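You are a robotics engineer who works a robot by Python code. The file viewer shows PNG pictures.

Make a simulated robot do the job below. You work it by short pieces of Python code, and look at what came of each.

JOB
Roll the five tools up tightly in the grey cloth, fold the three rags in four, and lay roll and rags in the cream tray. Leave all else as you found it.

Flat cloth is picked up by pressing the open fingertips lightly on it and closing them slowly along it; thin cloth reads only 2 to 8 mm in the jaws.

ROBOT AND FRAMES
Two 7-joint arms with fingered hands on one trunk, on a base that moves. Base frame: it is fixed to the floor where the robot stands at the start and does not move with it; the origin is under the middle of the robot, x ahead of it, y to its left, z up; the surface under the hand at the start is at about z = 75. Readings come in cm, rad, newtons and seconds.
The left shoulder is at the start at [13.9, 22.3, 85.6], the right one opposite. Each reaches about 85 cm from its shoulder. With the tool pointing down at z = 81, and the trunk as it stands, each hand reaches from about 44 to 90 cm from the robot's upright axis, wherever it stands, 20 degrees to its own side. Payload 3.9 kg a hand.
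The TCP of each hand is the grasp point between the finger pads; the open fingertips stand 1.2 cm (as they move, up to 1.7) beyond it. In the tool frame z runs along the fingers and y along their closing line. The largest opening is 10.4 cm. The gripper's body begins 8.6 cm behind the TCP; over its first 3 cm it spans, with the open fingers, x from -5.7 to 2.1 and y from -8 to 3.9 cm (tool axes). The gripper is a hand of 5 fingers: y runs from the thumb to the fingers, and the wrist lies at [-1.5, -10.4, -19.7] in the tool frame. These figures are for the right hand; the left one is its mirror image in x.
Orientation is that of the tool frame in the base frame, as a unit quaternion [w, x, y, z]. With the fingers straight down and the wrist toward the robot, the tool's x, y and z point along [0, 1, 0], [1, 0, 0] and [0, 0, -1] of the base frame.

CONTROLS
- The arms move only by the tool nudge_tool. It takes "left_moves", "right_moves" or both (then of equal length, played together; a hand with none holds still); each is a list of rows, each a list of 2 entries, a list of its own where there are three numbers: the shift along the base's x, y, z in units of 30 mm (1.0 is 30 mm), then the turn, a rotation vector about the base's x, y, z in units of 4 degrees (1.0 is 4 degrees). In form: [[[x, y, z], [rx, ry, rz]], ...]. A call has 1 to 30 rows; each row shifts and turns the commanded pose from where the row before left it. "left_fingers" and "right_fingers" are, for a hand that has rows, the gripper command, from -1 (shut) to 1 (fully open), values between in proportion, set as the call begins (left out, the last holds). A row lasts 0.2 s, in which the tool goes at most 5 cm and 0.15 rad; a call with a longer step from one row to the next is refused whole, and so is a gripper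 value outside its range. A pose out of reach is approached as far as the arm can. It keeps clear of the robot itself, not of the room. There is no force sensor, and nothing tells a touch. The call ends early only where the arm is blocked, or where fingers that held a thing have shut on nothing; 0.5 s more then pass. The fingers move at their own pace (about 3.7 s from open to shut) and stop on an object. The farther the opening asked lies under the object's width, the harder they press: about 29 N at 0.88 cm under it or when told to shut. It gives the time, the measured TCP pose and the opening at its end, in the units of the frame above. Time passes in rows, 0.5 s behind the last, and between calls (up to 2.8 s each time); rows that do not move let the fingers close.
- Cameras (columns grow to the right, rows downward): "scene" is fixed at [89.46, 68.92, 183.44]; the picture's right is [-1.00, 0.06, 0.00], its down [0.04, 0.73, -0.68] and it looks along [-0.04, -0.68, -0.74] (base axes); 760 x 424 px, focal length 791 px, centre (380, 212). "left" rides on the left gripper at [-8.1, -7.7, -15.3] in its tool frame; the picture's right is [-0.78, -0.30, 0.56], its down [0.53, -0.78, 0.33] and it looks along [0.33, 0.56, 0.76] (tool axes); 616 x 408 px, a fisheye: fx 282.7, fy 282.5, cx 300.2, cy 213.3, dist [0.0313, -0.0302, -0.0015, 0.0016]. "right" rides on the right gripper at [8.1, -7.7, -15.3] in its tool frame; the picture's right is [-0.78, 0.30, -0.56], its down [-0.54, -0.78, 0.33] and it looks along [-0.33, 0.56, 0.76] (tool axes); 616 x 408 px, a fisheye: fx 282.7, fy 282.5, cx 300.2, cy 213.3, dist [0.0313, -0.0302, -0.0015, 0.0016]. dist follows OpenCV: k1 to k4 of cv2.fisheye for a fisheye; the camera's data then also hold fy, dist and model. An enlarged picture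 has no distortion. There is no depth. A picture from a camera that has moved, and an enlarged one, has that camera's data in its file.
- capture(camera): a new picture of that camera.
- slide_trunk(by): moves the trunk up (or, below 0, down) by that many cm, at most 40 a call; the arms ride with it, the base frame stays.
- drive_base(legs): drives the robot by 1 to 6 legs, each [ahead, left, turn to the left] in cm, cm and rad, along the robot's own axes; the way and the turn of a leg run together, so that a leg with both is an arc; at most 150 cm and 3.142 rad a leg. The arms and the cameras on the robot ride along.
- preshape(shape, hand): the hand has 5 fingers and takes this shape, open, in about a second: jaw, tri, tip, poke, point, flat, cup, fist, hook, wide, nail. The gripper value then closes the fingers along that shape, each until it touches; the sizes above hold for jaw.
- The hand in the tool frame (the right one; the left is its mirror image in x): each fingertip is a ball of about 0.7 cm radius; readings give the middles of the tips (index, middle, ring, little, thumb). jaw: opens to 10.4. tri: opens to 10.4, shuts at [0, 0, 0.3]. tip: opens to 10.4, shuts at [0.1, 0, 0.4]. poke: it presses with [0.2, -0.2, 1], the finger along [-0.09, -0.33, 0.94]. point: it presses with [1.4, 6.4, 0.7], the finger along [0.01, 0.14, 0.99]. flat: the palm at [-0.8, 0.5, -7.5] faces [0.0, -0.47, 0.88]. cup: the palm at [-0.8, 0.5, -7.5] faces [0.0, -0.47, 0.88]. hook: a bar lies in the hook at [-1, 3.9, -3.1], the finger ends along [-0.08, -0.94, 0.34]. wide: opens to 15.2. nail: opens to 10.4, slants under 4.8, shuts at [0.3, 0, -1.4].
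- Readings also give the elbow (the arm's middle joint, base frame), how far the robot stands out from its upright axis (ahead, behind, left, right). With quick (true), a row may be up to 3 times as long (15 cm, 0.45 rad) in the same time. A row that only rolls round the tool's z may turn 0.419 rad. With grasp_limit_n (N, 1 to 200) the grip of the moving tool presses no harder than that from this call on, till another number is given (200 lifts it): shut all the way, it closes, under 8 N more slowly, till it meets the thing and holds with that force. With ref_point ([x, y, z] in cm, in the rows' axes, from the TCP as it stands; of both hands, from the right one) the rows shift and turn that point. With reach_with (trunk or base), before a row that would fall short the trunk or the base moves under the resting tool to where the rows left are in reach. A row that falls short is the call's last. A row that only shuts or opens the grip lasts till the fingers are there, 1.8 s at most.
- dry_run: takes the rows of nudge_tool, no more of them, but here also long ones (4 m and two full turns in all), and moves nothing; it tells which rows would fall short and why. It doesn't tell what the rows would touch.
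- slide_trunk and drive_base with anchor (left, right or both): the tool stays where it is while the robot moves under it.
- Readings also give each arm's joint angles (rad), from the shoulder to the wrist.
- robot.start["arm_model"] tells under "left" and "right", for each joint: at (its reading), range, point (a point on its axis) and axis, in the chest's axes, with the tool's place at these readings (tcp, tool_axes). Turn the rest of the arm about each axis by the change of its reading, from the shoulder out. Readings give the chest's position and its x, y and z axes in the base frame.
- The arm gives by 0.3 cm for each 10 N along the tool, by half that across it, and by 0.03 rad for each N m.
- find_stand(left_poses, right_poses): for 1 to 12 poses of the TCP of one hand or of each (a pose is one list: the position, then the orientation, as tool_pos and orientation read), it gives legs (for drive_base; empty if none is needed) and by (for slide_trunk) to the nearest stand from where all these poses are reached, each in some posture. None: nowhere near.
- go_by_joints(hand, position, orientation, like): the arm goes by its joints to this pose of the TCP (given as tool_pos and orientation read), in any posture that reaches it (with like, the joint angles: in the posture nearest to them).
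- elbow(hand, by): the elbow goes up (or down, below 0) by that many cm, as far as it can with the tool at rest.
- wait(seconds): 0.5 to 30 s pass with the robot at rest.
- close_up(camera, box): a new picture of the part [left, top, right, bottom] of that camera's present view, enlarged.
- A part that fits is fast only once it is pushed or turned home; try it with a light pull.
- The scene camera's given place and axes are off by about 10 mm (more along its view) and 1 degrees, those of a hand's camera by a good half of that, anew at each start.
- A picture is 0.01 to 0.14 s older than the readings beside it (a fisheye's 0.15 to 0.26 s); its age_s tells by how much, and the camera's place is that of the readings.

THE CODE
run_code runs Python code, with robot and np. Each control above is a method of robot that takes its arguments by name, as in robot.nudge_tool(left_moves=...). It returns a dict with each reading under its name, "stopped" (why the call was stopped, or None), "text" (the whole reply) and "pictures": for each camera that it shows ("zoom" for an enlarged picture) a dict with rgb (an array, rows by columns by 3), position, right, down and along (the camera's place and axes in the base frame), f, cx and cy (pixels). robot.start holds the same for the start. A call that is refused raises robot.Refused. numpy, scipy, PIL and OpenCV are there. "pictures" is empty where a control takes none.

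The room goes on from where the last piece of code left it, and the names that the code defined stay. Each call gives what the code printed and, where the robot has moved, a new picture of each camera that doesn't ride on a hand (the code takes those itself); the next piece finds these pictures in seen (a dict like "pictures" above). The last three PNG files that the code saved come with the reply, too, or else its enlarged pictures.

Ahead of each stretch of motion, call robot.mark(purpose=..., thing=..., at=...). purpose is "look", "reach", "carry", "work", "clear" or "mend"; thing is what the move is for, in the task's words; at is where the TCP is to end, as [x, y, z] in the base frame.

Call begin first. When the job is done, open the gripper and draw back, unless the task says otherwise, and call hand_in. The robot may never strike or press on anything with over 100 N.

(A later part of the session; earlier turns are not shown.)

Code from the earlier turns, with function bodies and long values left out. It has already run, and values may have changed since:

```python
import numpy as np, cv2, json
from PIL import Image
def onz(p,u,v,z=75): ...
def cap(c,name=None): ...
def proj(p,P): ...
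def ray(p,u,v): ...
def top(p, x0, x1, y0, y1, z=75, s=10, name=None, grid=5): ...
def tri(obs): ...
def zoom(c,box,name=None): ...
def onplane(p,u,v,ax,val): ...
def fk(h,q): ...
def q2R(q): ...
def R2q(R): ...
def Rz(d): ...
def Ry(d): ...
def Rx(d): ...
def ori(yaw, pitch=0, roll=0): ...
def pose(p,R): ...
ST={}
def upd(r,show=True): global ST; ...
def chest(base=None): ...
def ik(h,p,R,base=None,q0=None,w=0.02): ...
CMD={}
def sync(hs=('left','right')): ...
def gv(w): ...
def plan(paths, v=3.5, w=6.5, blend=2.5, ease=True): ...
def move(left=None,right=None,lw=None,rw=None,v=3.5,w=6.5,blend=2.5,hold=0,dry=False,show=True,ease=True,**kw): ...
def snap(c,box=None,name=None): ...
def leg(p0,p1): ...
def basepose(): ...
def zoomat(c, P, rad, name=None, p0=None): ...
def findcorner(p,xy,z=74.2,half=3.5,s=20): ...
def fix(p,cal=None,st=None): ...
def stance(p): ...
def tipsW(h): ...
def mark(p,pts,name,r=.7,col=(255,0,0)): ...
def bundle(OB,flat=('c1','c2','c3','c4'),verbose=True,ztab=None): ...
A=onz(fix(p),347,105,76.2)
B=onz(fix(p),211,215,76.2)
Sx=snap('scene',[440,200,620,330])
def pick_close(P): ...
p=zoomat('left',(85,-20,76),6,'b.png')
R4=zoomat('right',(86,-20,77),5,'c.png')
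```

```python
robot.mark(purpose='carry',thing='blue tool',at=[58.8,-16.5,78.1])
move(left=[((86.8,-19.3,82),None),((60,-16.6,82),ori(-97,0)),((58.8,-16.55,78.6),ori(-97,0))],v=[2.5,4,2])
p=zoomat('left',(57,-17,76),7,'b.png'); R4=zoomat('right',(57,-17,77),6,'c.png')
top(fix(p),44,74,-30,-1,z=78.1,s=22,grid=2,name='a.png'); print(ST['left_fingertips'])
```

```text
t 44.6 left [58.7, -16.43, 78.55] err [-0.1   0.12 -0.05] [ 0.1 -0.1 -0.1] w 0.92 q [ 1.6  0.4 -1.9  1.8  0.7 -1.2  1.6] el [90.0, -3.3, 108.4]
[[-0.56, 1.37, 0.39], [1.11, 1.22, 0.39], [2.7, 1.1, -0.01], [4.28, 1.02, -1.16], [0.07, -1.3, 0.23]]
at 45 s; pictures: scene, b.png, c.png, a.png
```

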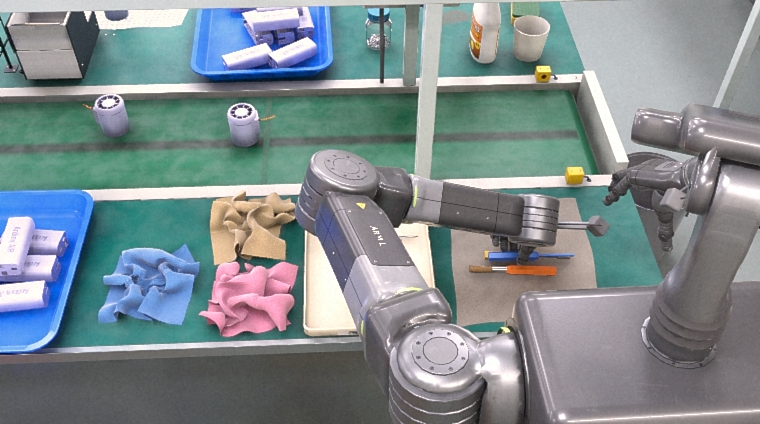

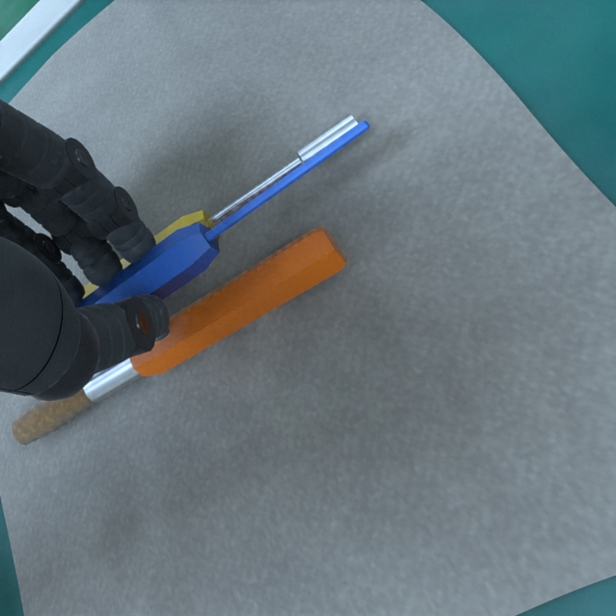

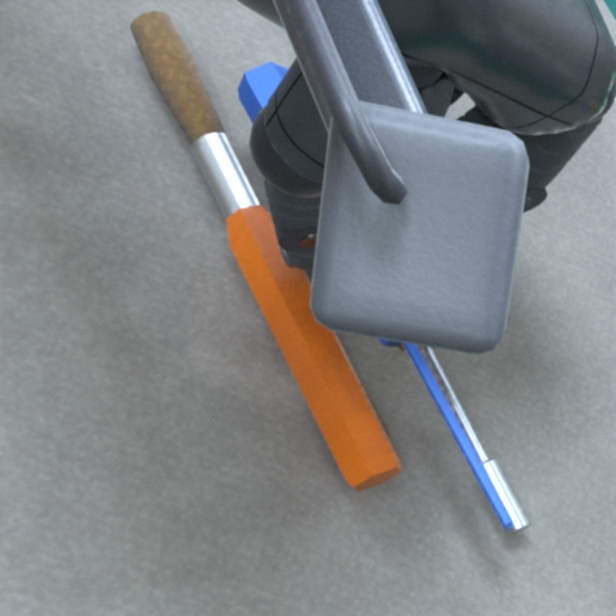

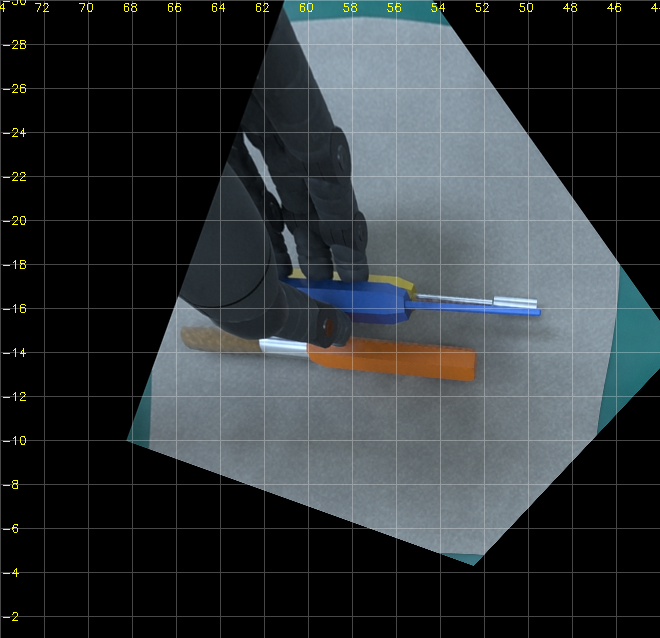

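```python
move(left=[((58.8,-16.65,77.9),ori(-98,0))],v=1)
robot.mark(purpose='clear',thing='blue tool',at=[60,-16.6,82])
move(left=[(None,None)],lw=2.4)
robot.mark(purpose='reach',thing='black tool',at=[85.3,-23.3,76.6])
move(left=[((59.2,-16.6,82),None),((83.5,-23.2,82),ori(-90,0)),((85.3,-23.35,78.4),ori(-90,0))],v=[2.5,4,2],lw=3.2)
p=zoomat('left',(85,-24,76),8); top(fix(p),72,96,-34,-12,z=76.1,s=24,grid=2,name='b.png'); R4=zoomat('right',(58,-17,77),7,'c.png')
Sx=snap('scene',[440,200,620,330]); top(fix(Sx),44,74,-30,-1,z=75.8,s=22,grid=2,name='a.png');
```

```text
t 45.1 left [58.73, -16.54, 77.95] err [-0.07  0.11  0.05] [ 0.2 -0.2  0.1] w 0.92 q [ 1.5  0.4 -1.9  1.8  0.7 -1.2  1.6] el [90.0, -3.19, 108.1]
t 46.5 left [58.73, -16.55, 77.92] err [-0.07  0.1   0.02] [ 0.2 -0.2  0.2] w 2.65 q [ 1.5  0.4 -1.9  1.8  0.7 -1.2  1.6] el [90.0, -3.19, 108.1]
t 49.8 left [85.23, -23.31, 78.42] err [-0.07  0.04  0.02] [0.2 0.1 0.1] w 3.27 q [ 1.6  0.9 -2.   1.8  0.8 -0.8  1.2] el [105.9, 7.1, 110.9]
at 50 s; pictures: scene, b.png, c.png, a.png
```

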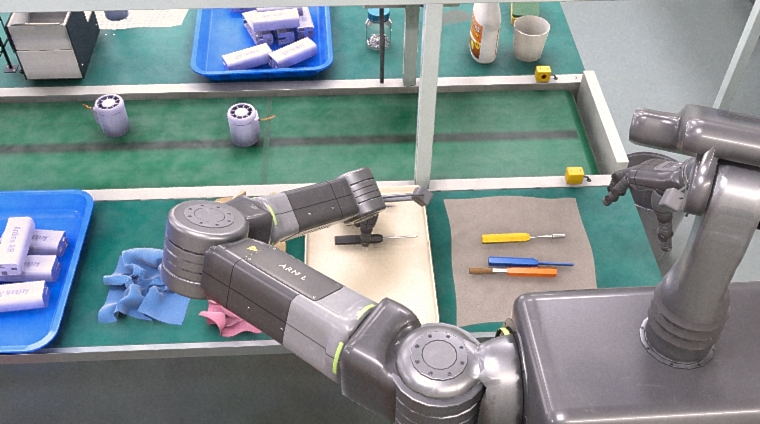

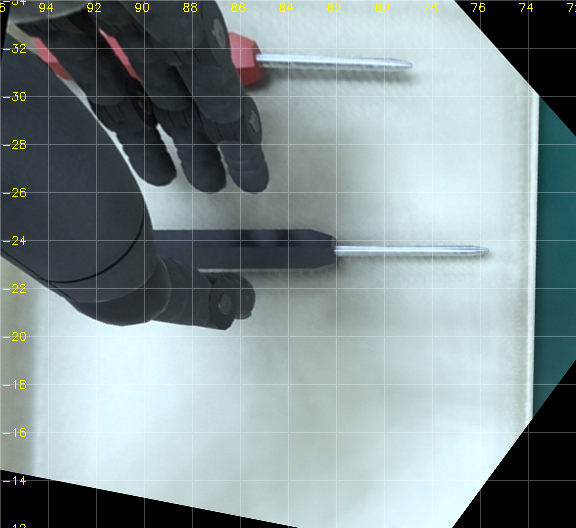

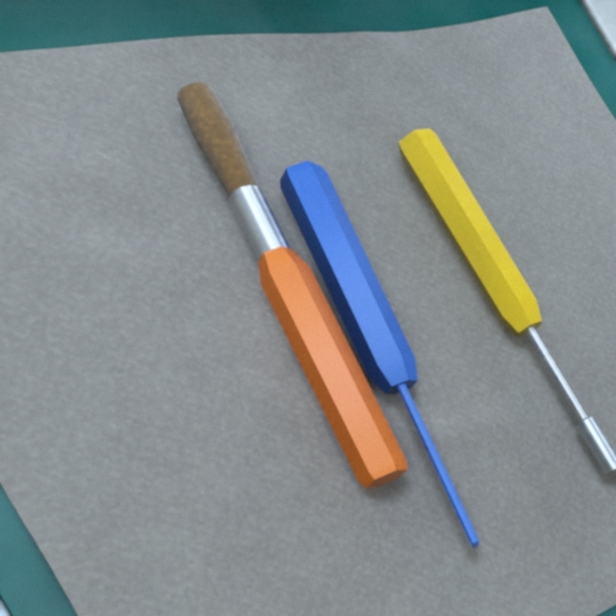

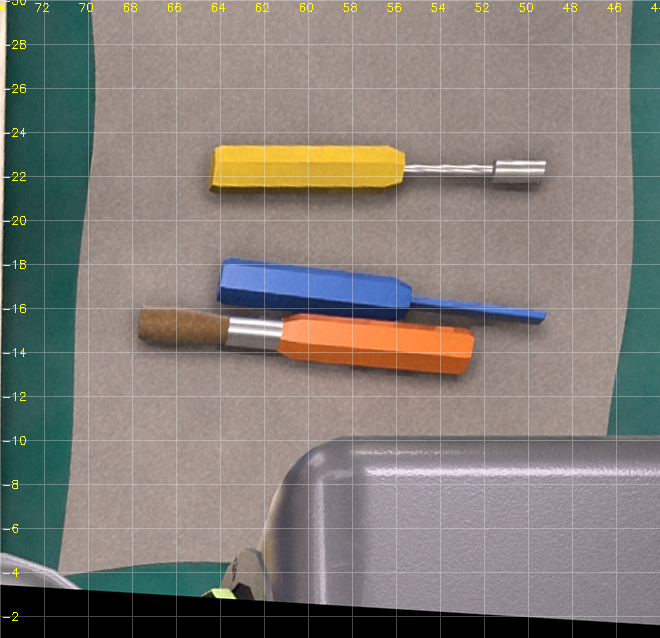

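```python
a=zoomat('right',(53.5,-15,76),2.2); b=zoomat('right',(55.5,-22.3,76),2.2)
Image.fromarray(np.hstack([a['rgb'],b['rgb']])).save('a.png')
Sx=snap('scene',[465,220,585,287],'b.png')
p=zoomat('left',(63,-18,76),5,'c.png')
```

```text
at 50 s; pictures: a.png, b.png, c.png
```

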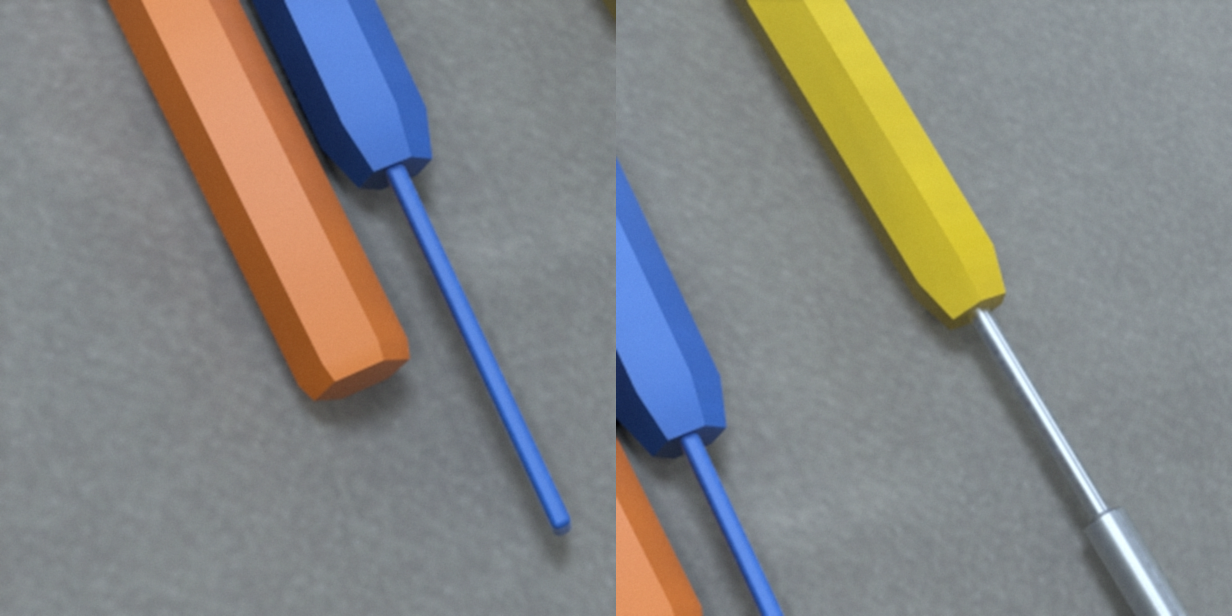

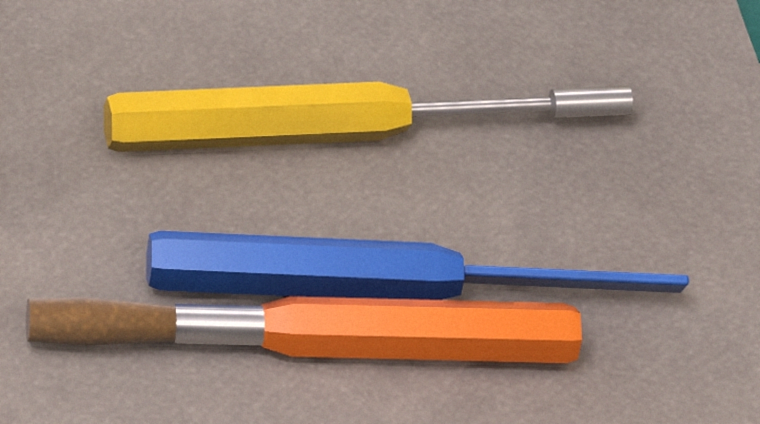

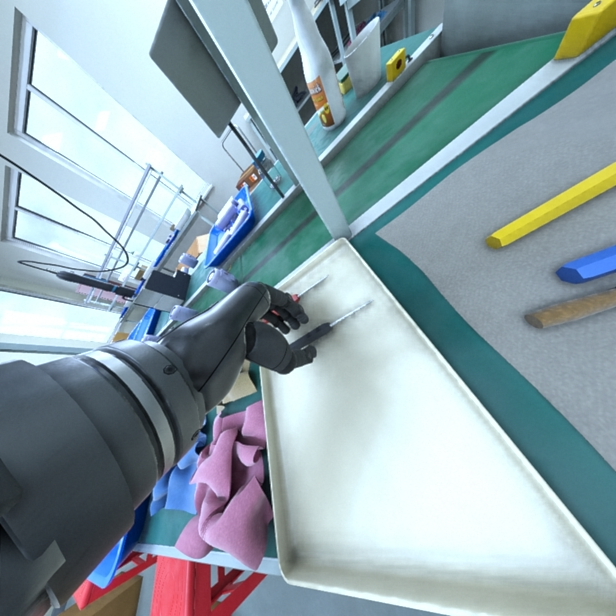

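```python
def jpath(h,q1,n=11):
    q0=np.array(ST[h+'_joint angles']); pc,Rc=chest()
    for t in np.linspace(0,1,n):
        p_,R_,pts,_=fk(h,q0+(q1-q0)*t); print((Rc@p_+pc).round(0),'wrist',(Rc@pts[5]+pc).round(0),'el',(Rc@pts[3]+pc).round(0),'z',(Rc@R_[:,2]).round(1))
q,e,m,el=ik('right',(50,-19,88),ori(-90,-15),q0=[1.5,.6,-1.8,1.8,.7,-1,1.4]); print(q.round(2),e,m,el); jpath('right',q); qR=q
print(ST['right_joint angles'])
```

```text
[ 1.65  0.53 -1.64  1.72  1.19 -1.36  1.24] 0.0005100496730800247 0.6429860874373148 [ 21.2056439   -1.02680568 111.98031112]
[ 43. -10.  92.] wrist [ 37.  -2. 112.] el [ 14.  10. 129.] z [-0. -0. -1.]
[ 32. -14.  95.] wrist [ 29.  -3. 114.] el [ 10.  16. 128.] z [-0.  -0.1 -1. ]
[ 23. -14.  96.] wrist [ 22.  -2. 115.] el [  7.  22. 125.] z [ 0.  -0.1 -1. ]
[ 18. -13.  95.] wrist [ 17.  -1. 113.] el [  4.  26. 120.] z [ 0.1 -0.1 -1. ]
[ 17. -13.  91.] wrist [ 15.  -1. 110.] el [  3.  27. 114.] z [ 0.3 -0.1 -1. ]
[ 20. -14.  87.] wrist [ 16.  -3. 106.] el [  4.  25. 109.] z [ 0.4 -0.1 -0.9]
[ 26. -15.  85.] wrist [ 20.  -6. 104.] el [  5.  21. 104.] z [ 0.5  0.  -0.9]
[ 34. -17.  84.] wrist [ 26. -10. 103.] el [  8.  15. 102.] z [ 0.5  0.1 -0.9]
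[ 41. -18.  84.] wrist [ 33. -13. 105.] el [ 12.   9. 103.] z [ 0.4  0.2 -0.9]
[ 47. -18.  86.] wrist [ 41. -14. 107.] el [ 16.   3. 106.] z [ 0.3  0.3 -0.9]
[ 50. -19.  88.] wrist [ 48. -14. 110.] el [ 21.  -1. 112.] z [ 0.   0.3 -1. ]
[-0.695, 2.388, 0.607, 2.276, 1.07, -0.56, 1.206]
at 50 s; pictures: none, as the robot has not moved
```

```python
pick_close((85.3,-23.6,76.58))
robot.mark(purpose='mend',thing='yellow nut driver that rolled away',at=[59.3,-21,77.6])
r=upd(robot.elbow(hand='right',by=-22)); sync(['right'])
```

```text
t 50.6 left [85.19, -23.56, 76.6] err [-0.11  0.04  0.02] [0.2 0.1 0.1] w 3.28 q [ 1.6  0.9 -2.   1.7  0.8 -0.8  1.3] el [105.5, 6.6, 109.9]
t 52.6 left [85.19, -23.52, 76.63] err [-0.11  0.08  0.05] [0.2 0.1 0.1] w 1.17 q [ 1.6  0.9 -2.   1.7  0.8 -0.8  1.3] el [105.5, 6.7, 109.9]
[[-0.53, 1.29, 0.36], [1.09, 1.06, 0.46], [2.79, 0.94, -0.12], [4.34, 0.78, -1.14], [-0.08, -1.4, 0.35]]
t 53.9 stopped: None
  left [85.18, -23.53, 76.63] [-0.002, 1.0, 0.001, -0.001] w 1.14 q [1.578, 0.918, -1.977, 1.712, 0.763, -0.777, 1.255] el [105.41, 6.7, 110.0]
  right [43.3, -10.46, 92.19] [-0.001, 0.966, 0.258, -0.001] w 10.37 q [-1.152, 2.15, 1.171, 2.274, 1.119, -0.92, 0.937] el [9.5, 9.6, 118.0]
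at 54 s; pictures: scene
```

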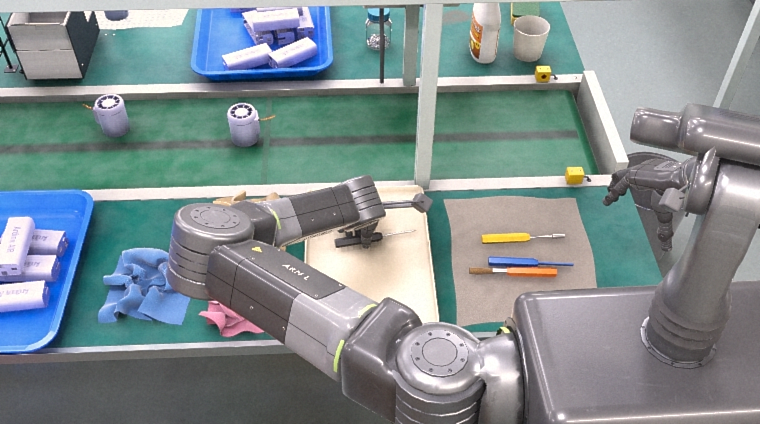

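```python
q,e,m,el=ik('right',(48,-16,91),ori(-90,-10),q0=[1.5,.9,-1.8,1.9,.7,-1,1.4]); print(q.round(2),e,m,el); jpath('right',q); qR=q
```

```text
[ 1.72  0.64 -1.66  1.95  1.15 -1.39  1.36] 0.0006356800512212168 0.5669227995565489 [ 17.97897299   0.93101724 114.14703732]
[ 43. -10.  92.] wrist [ 37.  -2. 112.] el [ 10.  10. 118.] z [-0. -0. -1.]
[ 33. -12.  94.] wrist [ 30.  -2. 113.] el [  7.  15. 120.] z [-0.1 -0.  -1. ]
[ 25. -12.  94.] wrist [ 24.  -2. 114.] el [  5.  21. 119.] z [-0. -0. -1.]
[ 20. -11.  93.] wrist [ 20.  -0. 113.] el [  4.  25. 116.] z [ 0.1  0.  -1. ]
[ 19. -10.  91.] wrist [ 18.  -0. 111.] el [  3.  26. 111.] z [ 0.2  0.  -1. ]
[ 22. -11.  88.] wrist [ 19.  -1. 108.] el [  4.  25. 107.] z [ 0.3  0.  -0.9]
[ 28. -12.  87.] wrist [ 22.  -4. 106.] el [  5.  21. 103.] z [ 0.4  0.1 -0.9]
[ 36. -14.  87.] wrist [ 27.  -7. 106.] el [  8.  16. 102.] z [ 0.5  0.2 -0.9]
[ 42. -14.  88.] wrist [ 34.  -9. 108.] el [ 11.  10. 103.] z [ 0.4  0.2 -0.9]
[ 47. -15.  89.] wrist [ 41.  -9. 110.] el [ 14.   4. 107.] z [ 0.2  0.2 -0.9]
[ 48. -16.  91.] wrist [ 47.  -9. 112.] el [ 18.   1. 114.] z [ 0.   0.2 -1. ]
at 54 s; pictures: none, as the robot has not moved
```

```python
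try:
    r=upd(robot.go_by_joints(hand='right',position=[48,-16,91],orientation=R2q(ori(-90,-10)),like=[float(x) for x in qR])); sync(['right'])
except robot.Refused as e: print('refused',e)
```

```text
t 60.3 stopped: None
  left [85.23, -23.52, 76.64] [-0.002, 1.0, 0.001, -0.001] w 1.04 q [1.58, 0.92, -1.979, 1.714, 0.763, -0.777, 1.255] el [105.5, 6.7, 110.0]
  right [48.01, -15.99, 91.01] [-0.088, 0.996, -0.001, -0.001] w 10.37 q [1.681, 0.644, -1.604, 1.957, 1.126, -1.433, 1.346] el [17.8, 0.8, 113.0]
at 60 s; pictures: scene
```

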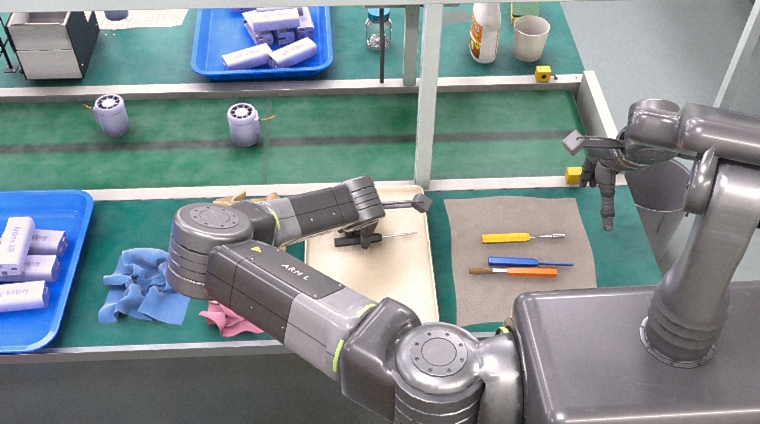

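```python
def at(P,R,pt): return (np.array(P,float)-R@np.array(pt,float),R)
FT=np.mean(ST['right_fingertips'][:2],0); print(FT)
robot.mark(purpose='mend',thing='yellow nut driver that rolled away',at=[58.8,-14,78.5])
Rr=ori(-90,-20)
move(right=[at((58.5,-24.6,80),Rr,FT),at((58.5,-24.4,76.15),Rr,FT),at((58.5,-22,76.15),Rr,FT)],v=[3.5,2,.7],blend=.4)
Sx=snap('scene',[440,180,620,330]); top(fix(Sx),44,74,-36,-1,z=75.8,s=20,grid=2,name='a.png'); p=zoomat('right',(59,-20,76),8,'b.png'); print(tipsW('right').round(2))
```

```text
[-0.235  5.905  0.315]
t 62.9 right [58.68, -16.57, 78.45] err [-0.05 -0.01 -0.02] [-0.2  0.  -0.1] w 10.37 q [ 1.5  0.3 -1.7  1.5  1.1 -1.3  1.4] el [29.0, -3.4, 106.3]
[[ 59.28 -21.9   76.2 ]
 [ 57.59 -22.13  76.11]
 [ 55.83 -22.13  76.48]
 [ 54.41 -22.6   78.34]
 [ 58.72 -10.92  80.27]]
at 63 s; pictures: scene, a.png, b.png
```

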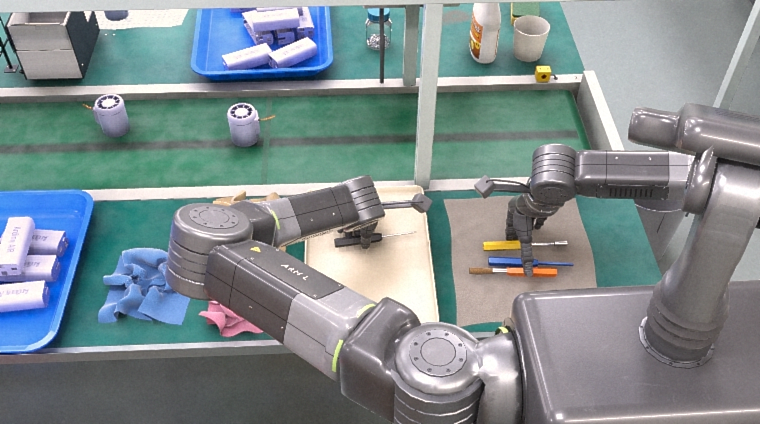

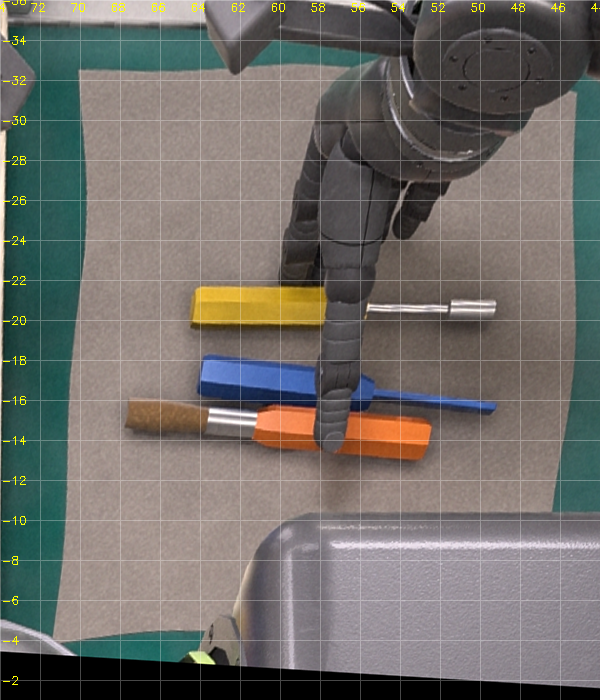

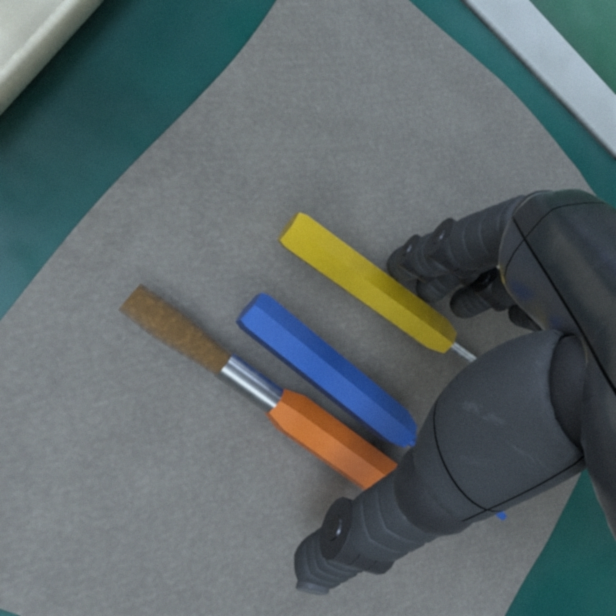

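```python
Rr=ori(-94,-20)
move(right=[at((58.5,-19.4,76.15),Rr,FT)],v=.6)
Sx=snap('scene',[440,180,620,330]); top(fix(Sx),44,74,-36,-1,z=75.8,s=20,grid=2,name='a.png'); p=zoomat('right',(59,-17,76),6,'b.png'); print(tipsW('right').round(2))
```

```text
t 64.5 right [59.18, -14.02, 78.42] err [ 0.07 -0.03 -0.05] [-0.1 -0.2  0.1] w 10.38 q [ 1.5  0.3 -1.7  1.6  1.1 -1.4  1.5] el [28.7, -3.2, 105.9]
[[ 59.42 -19.57  76.16]
 [ 57.74 -19.49  76.06]
 [ 55.98 -19.38  76.42]
 [ 54.52 -19.76  78.27]
 [ 59.58  -8.39  80.26]]
at 65 s; pictures: scene, a.png, b.png
```

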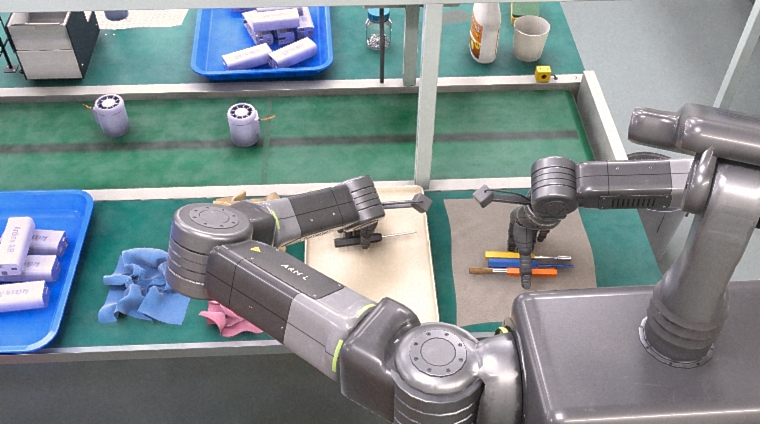

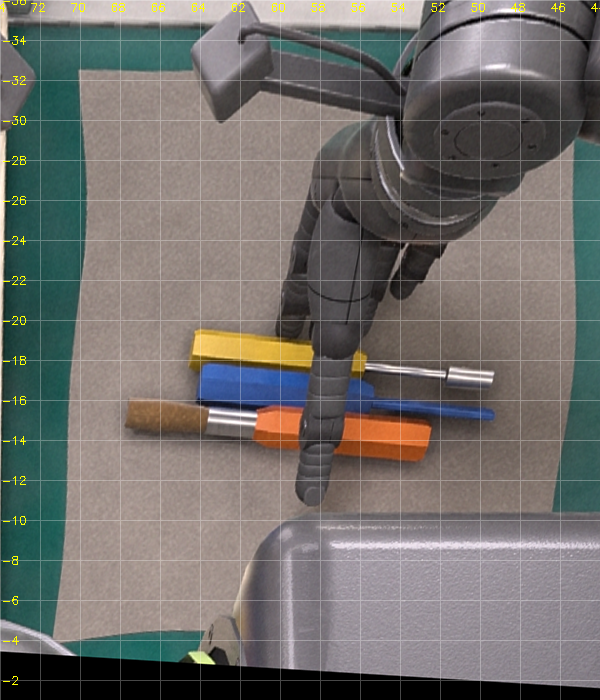

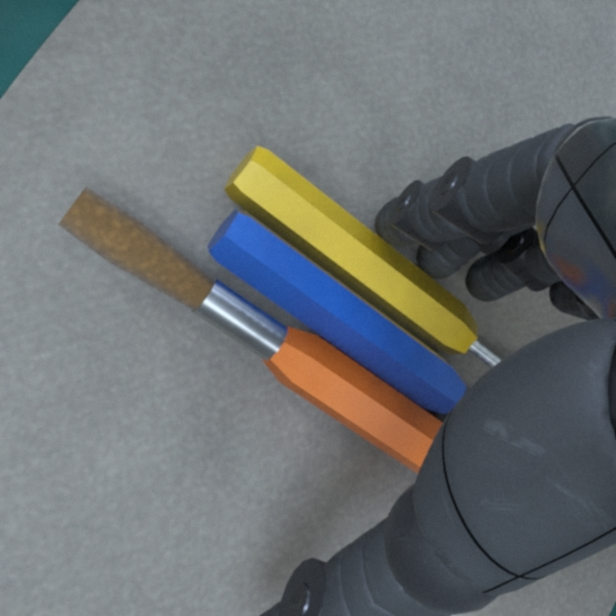

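```python
robot.mark(purpose='clear',thing='yellow nut driver',at=[38,-14,85])
c=CMD['right'][0]
move(right=[(c+[0,-.6,.3],None),(c+[-1,-1,5],None),((38,-14,85),ori(-55,0))],v=[1,3,4],rw=4.0,blend=1.5)
robot.mark(purpose='carry',thing='black tool',at=[58.8,-17.2,78.2])
move(left=[((85,-23.3,82),None),((60,-17.3,82.5),ori(-101,0)),((58.8,-17.25,79.2),ori(-101,0))],v=[2.5,4,2])
p=zoomat('left',(57,-17,77),7,'b.png'); R4=zoomat('right',(57,-17,77),6,'c.png')
a=top(fix(p),46,70,-24,-10,z=78.8,s=26,grid=2); b=top(fix(p),46,70,-24,-10,z=75.85,s=26,grid=2); Image.fromarray(np.vstack([a,b])).save('a.png'); print(ST['left_fingertips'])
```

```text
t 67.3 right [37.97, -14.0, 84.99] err [-0.03  0.   -0.01] [-0.1 -0.1 -0.2] w 4.06 q [ 1.5  1.1 -1.7  2.1  1.1 -0.8  0.5] el [7.3, 12.3, 110.2]
t 70.7 left [58.76, -17.21, 79.19] err [-0.04  0.04 -0.01] [-0.2 -0.1  0.1] w 1.07 q [ 1.6  0.4 -1.9  1.8  0.7 -1.2  1.6] el [90.7, -3.1, 109.0]
[[-0.65, 1.24, 0.32], [1.09, 1.06, 0.46], [2.79, 0.94, -0.12], [4.34, 0.78, -1.14], [0.03, -1.54, 0.26]]
at 71 s; pictures: scene, b.png, c.png, a.png
```

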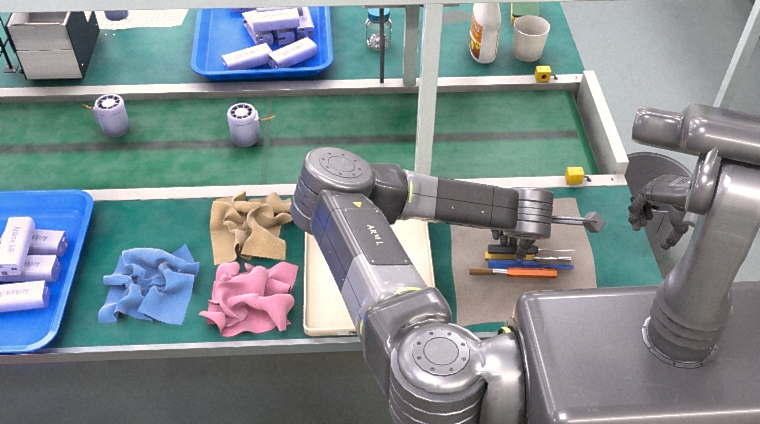

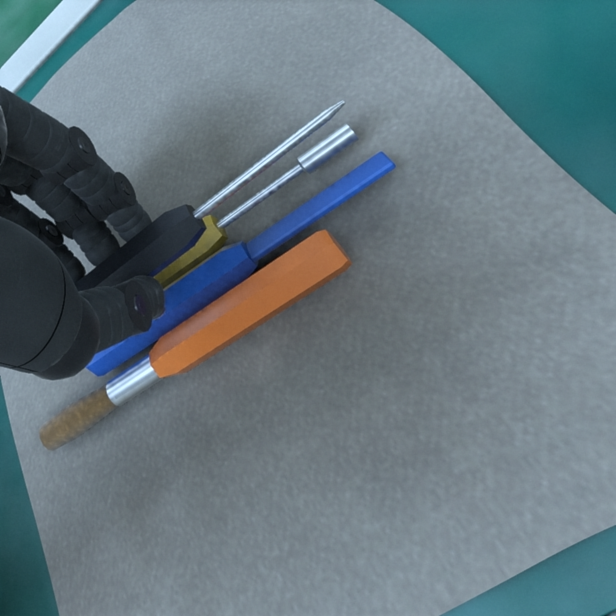

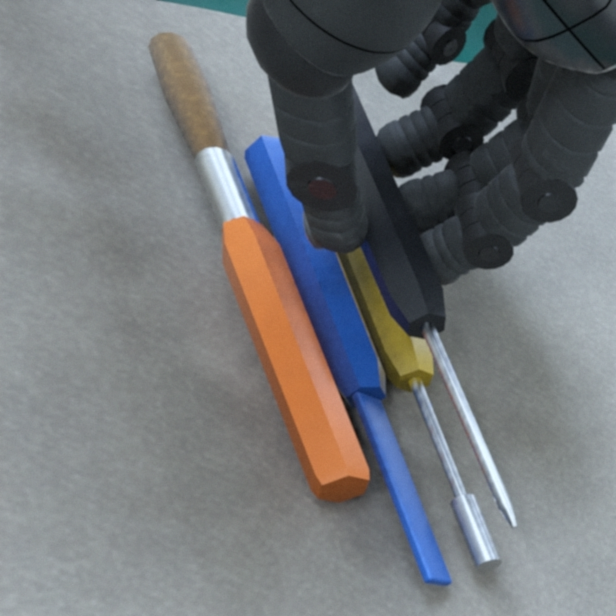

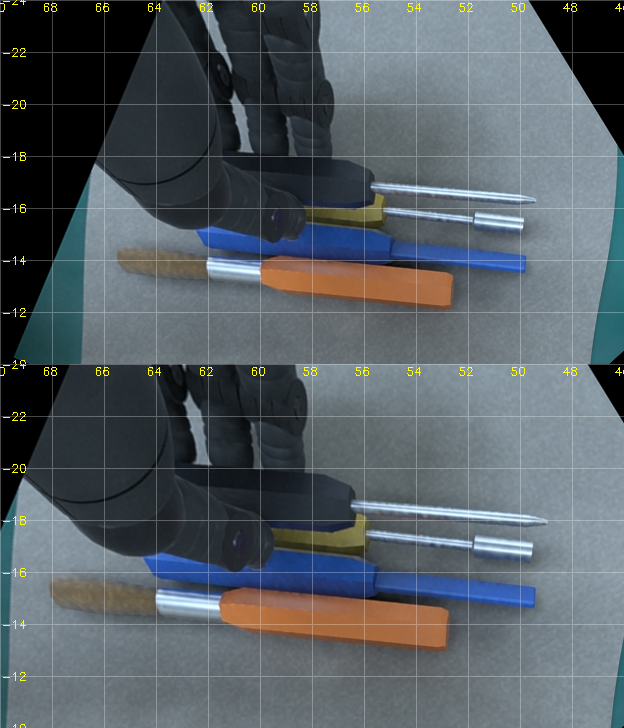

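```python
move(left=[((58.8,-17.15,78.15),ori(-102.3,0))],v=.6)
robot.mark(purpose='clear',thing='black tool',at=[60,-17.2,83])
move(left=[(None,None)],lw=2.1)
R4=zoomat('right',(57,-17,77),6,'c.png')
robot.mark(purpose='reach',thing='red tool',at=[88.4,-31.4,76.6])
move(left=[((58.9,-17.15,82.5),None),((86,-29.5,82.5),ori(-92,0)),((88.4,-31.4,78.6),ori(-92,0))],v=[2,4,2],blend=1.5)
p=zoomat('left',(87,-31,76),7); top(fix(p),74,98,-40,-20,z=76.1,s=24,grid=2,name='b.png'); R4=zoomat('right',(58,-17,77),7,'a.png')
```

```text
t 71.5 left [58.82, -17.11, 78.15] err [0.02 0.04 0.  ] [-0.1 -0.2 -0.1] w 1.07 q [ 1.5  0.4 -1.9  1.8  0.7 -1.1  1.6] el [90.8, -3.0, 108.4]
t 72.7 left [58.79, -17.11, 78.16] err [-0.01  0.04  0.01] [-0.1 -0.2 -0.1] w 1.93 q [ 1.5  0.4 -1.9  1.8  0.7 -1.1  1.6] el [90.8, -3.0, 108.4]
t 76.6 left [88.35, -31.34, 78.59] err [-0.05  0.06 -0.01] [ 0.2 -0.   0.1] w 1.96 q [ 1.6  0.8 -2.   1.4  1.1 -0.6  0.9] el [102.8, 3.9, 110.7]
at 77 s; pictures: scene, c.png, b.png, a.png
```

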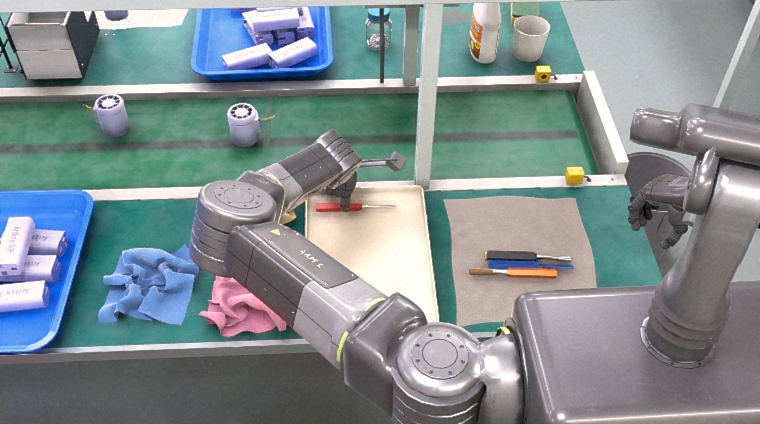

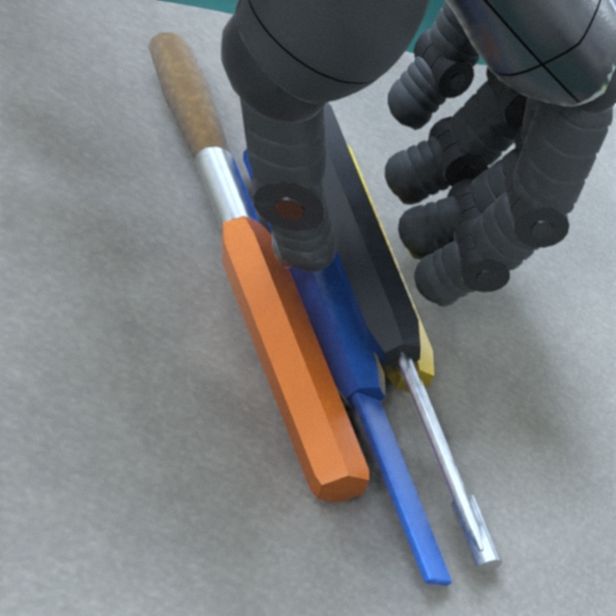

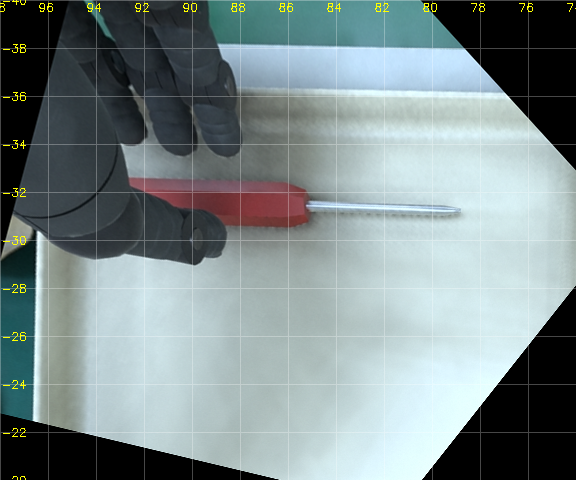

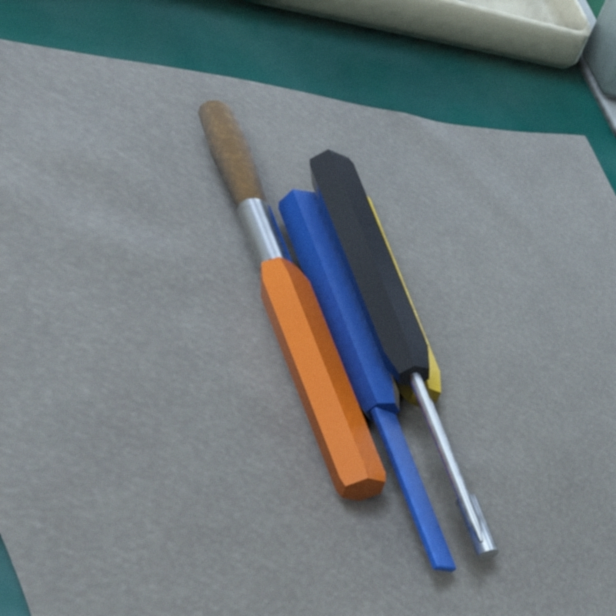

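```python
move(left=[((88.4,-31.52,78.3),None),((88.4,-31.52,76.58),None)],lw=2.8,v=[.2,1.2],ease=False,blend=0)
move(left=[(None,None)],lw=0); print(ST['left_fingertips'])
robot.mark(purpose='carry',thing='red tool',at=[58.8,-15,78.7])
ROD=(0,-.1,.4); Rr=ori(-101,26)
move(left=[((88,-30.5,82),None),((78,-21,83.5),ori(-96,10)),at((59.5,-15.2,83),Rr,ROD),at((58.8,-15.2,79.3),Rr,ROD)],v=[2.5,4,4,2])
p=zoomat('left',(57,-16,77),7,'b.png'); R4=zoomat('right',(57,-16,77),6,'c.png')
a=top(fix(p),46,70,-24,-10,z=79.1,s=26,grid=2); b=top(fix(p),46,70,-24,-10,z=75.85,s=26,grid=2); Image.fromarray(np.vstack([a,b])).save('a.png'); print(ST['left_fingertips'],tipsW('left').round(2))
```

```text
t 77.9 left [88.38, -31.4, 76.69] err [-0.02  0.12  0.11] [-0.2 -0.2  0.1] w 2.52 q [ 1.6  0.8 -2.   1.3  1.1 -0.6  0.9] el [102.4, 3.6, 109.6]
t 79.4 left [88.36, -31.45, 76.63] err [-0.04  0.07  0.05] [-0.1 -0.1  0.1] w 1.06 q [ 1.6  0.8 -2.   1.3  1.1 -0.6  0.9] el [102.4, 3.6, 109.6]
[[-0.58, 1.29, 0.42], [1.08, 1.19, 0.37], [2.78, 0.94, 0.12], [4.21, 0.89, -1.21], [-0.14, -1.5, 0.32]]
t 83.3 left [58.77, -15.03, 79.7] err [-0.05  0.09 -0.  ] [-0.2 -0.   0.1] w 1.01 q [ 1.3  0.4 -1.9  2.1 -0.1 -1.4  1.8] el [92.5, -0.8, 101.9]
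[[-0.64, 1.19, 0.47], [1.08, 1.19, 0.37], [2.78, 0.94, 0.12], [4.21, 0.89, -1.21], [0.01, -1.52, 0.31]] [[ 57.9  -16.16  79.8 ]
 [ 59.6  -16.44  79.9 ]
 [ 61.33 -16.44  80.01]
 [ 62.85 -16.09  81.18]
 [ 59.01 -13.83  78.75]]
at 83 s; pictures: scene, b.png, c.png, a.png
```

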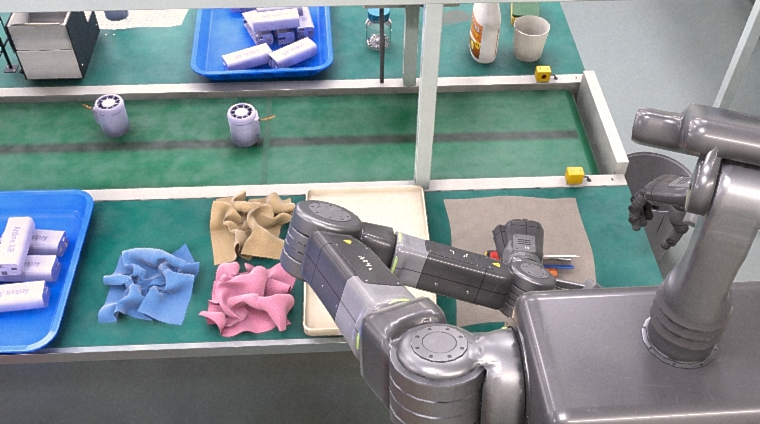

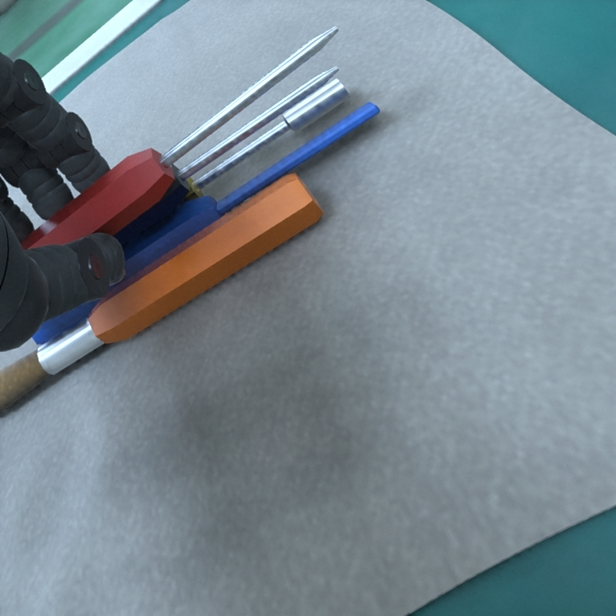

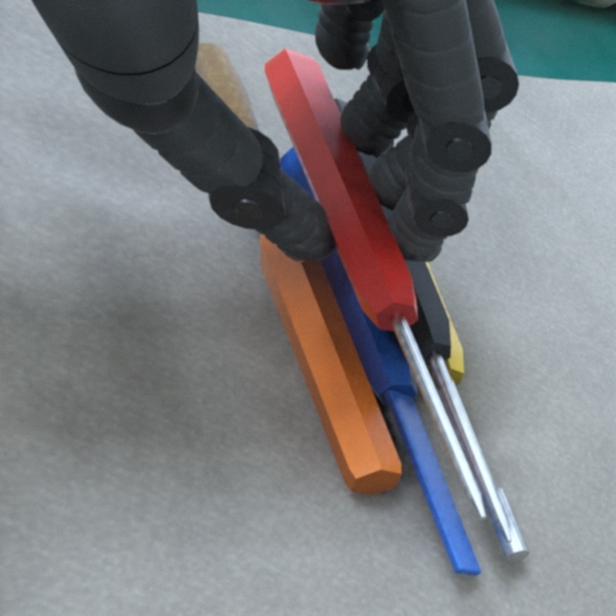

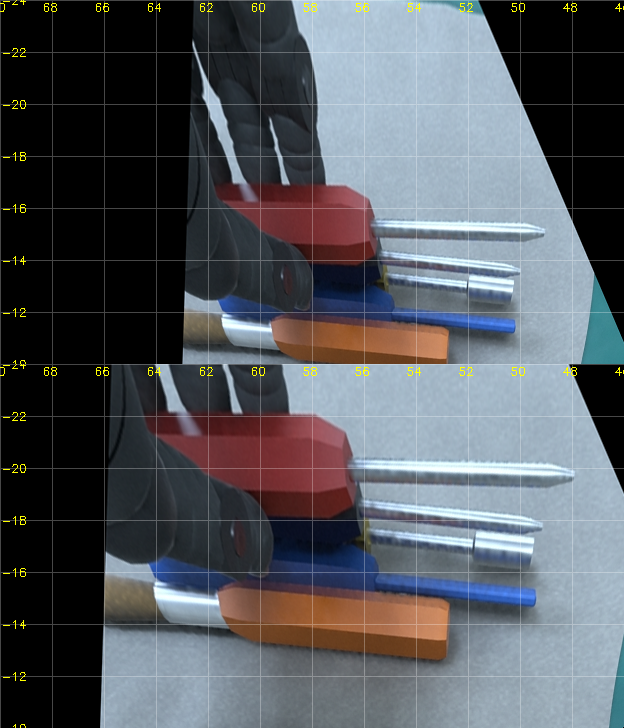

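```python
def T2(a,b,pa=None,pb=None):
    X,e=tri([(fix(pa or p),*a),(fix(pb or R4),*b)]); return X.round(2),e[0]
for n,a,b in [('red tip',(337,29),(483,517)),('red neck',(164,161),(399,321)),('blk tip',(337,69),(510,541)),('blk neck',(183,174),(438,358)),('blue tip',(377,108),(467,573)),('blue neck',(218,208),(400,397)),('orange butt',(311,195),(376,482)),('yel end',(343,87),(517,553))]: print(n,T2(a,b))
```

```text
red tip (array([ 49.25, -14.27,  79.57]), 0.04)
red neck (array([ 55.54, -14.96,  79.24]), 0.07)
blk tip (array([ 49.47, -16.2 ,  76.97]), 0.04)
blk neck (array([ 55.74, -16.88,  77.  ]), 0.03)
blue tip (array([ 49.36, -15.18,  75.54]), 0.03)
blue neck (array([ 55.51, -15.92,  75.57]), 0.08)
orange butt (array([ 52.79, -13.88,  75.55]), 0.01)
yel end (array([ 49.53, -16.97,  75.63]), 0.0)
at 83 s; pictures: none, as the robot has not moved
```

```python
c=CMD['left'][0]
move(left=[(c+[0,0,-1.35],None)],v=.6)
R4=zoomat('right',(57,-16,77),5,'b.png')
robot.mark(purpose='clear',thing='red tool',at=[58.8,-15,82])
c,Rr=CMD['left']
move(left=[(c+Rr@[0,.3,0],None)],lw=2.1,v=.15,ease=False)
R4=zoomat('right',(57,-16,77),5,'c.png')
```

```text
t 84.4 left [58.74, -15.01, 78.57] err [-0.08  0.11  0.22] [-0.4 -0.   0.1] w 0.96 q [ 1.3  0.4 -1.9  2.  -0.1 -1.4  1.8] el [92.4, -0.6, 101.1]
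t 85.4 left [58.71, -15.33, 78.52] err [-0.05  0.05  0.04] [-0.2 -0.   0.1] w 1.46 q [ 1.3  0.4 -1.9  2.  -0.1 -1.4  1.8] el [92.3, -0.6, 101.2]
at 86 s; pictures: scene, b.png, c.png
```

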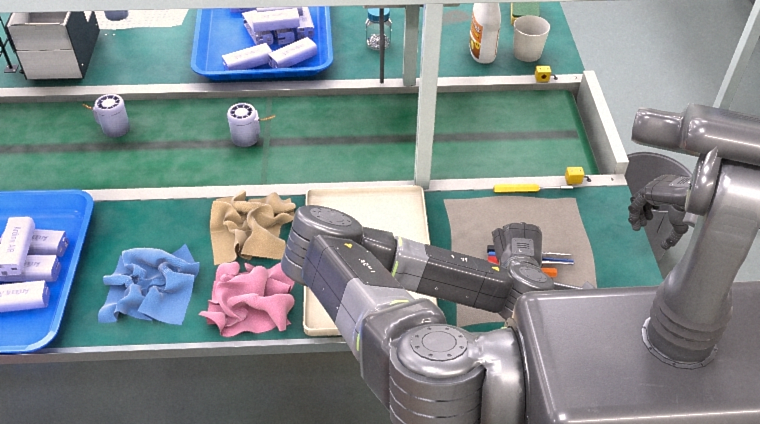

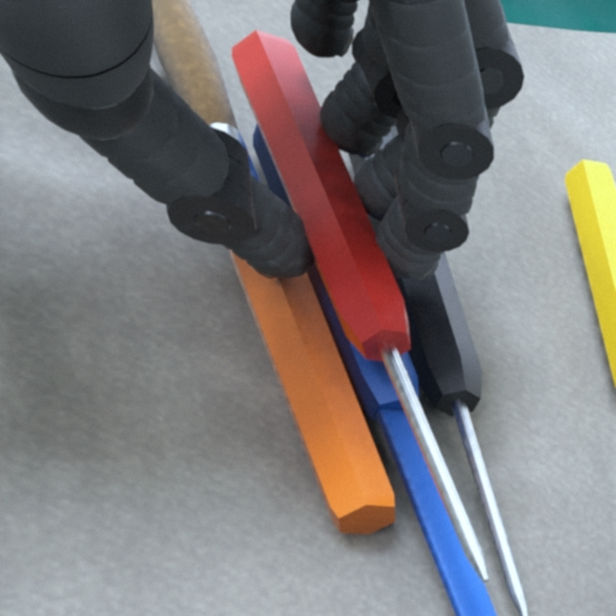

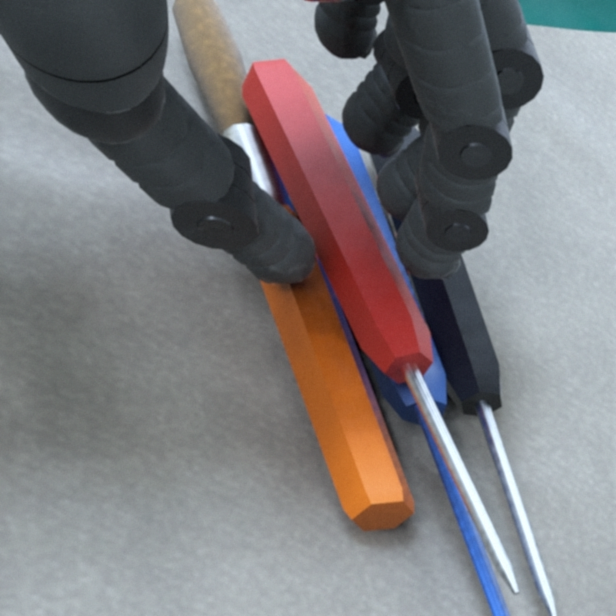

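```python
c,Rr=CMD['left']
move(left=[(c+[0,0,1.2],None),(c+[0,-2,6],ori(-97,15))],v=[.6,2.5],blend=.5)
Sx=snap('scene',[440,165,620,330]); top(fix(Sx),44,74,-40,-5,z=75.6,s=20,grid=2,name='a.png')
p=zoomat('left',(57,-22,76),12,'b.png'); R4=zoomat('right',(57,-16,77),6,'c.png'); print(ST['left_grip_width'])
```

```text
t 87.7 left [58.67, -17.32, 84.48] err [-0.09  0.06 -0.  ] [0.2 0.  0.1] w 2.19 q [ 1.5  0.4 -1.8  2.   0.4 -1.4  1.7] el [91.9, -2.3, 106.4]
2.19
at 88 s; pictures: scene, a.png, b.png, c.png
```

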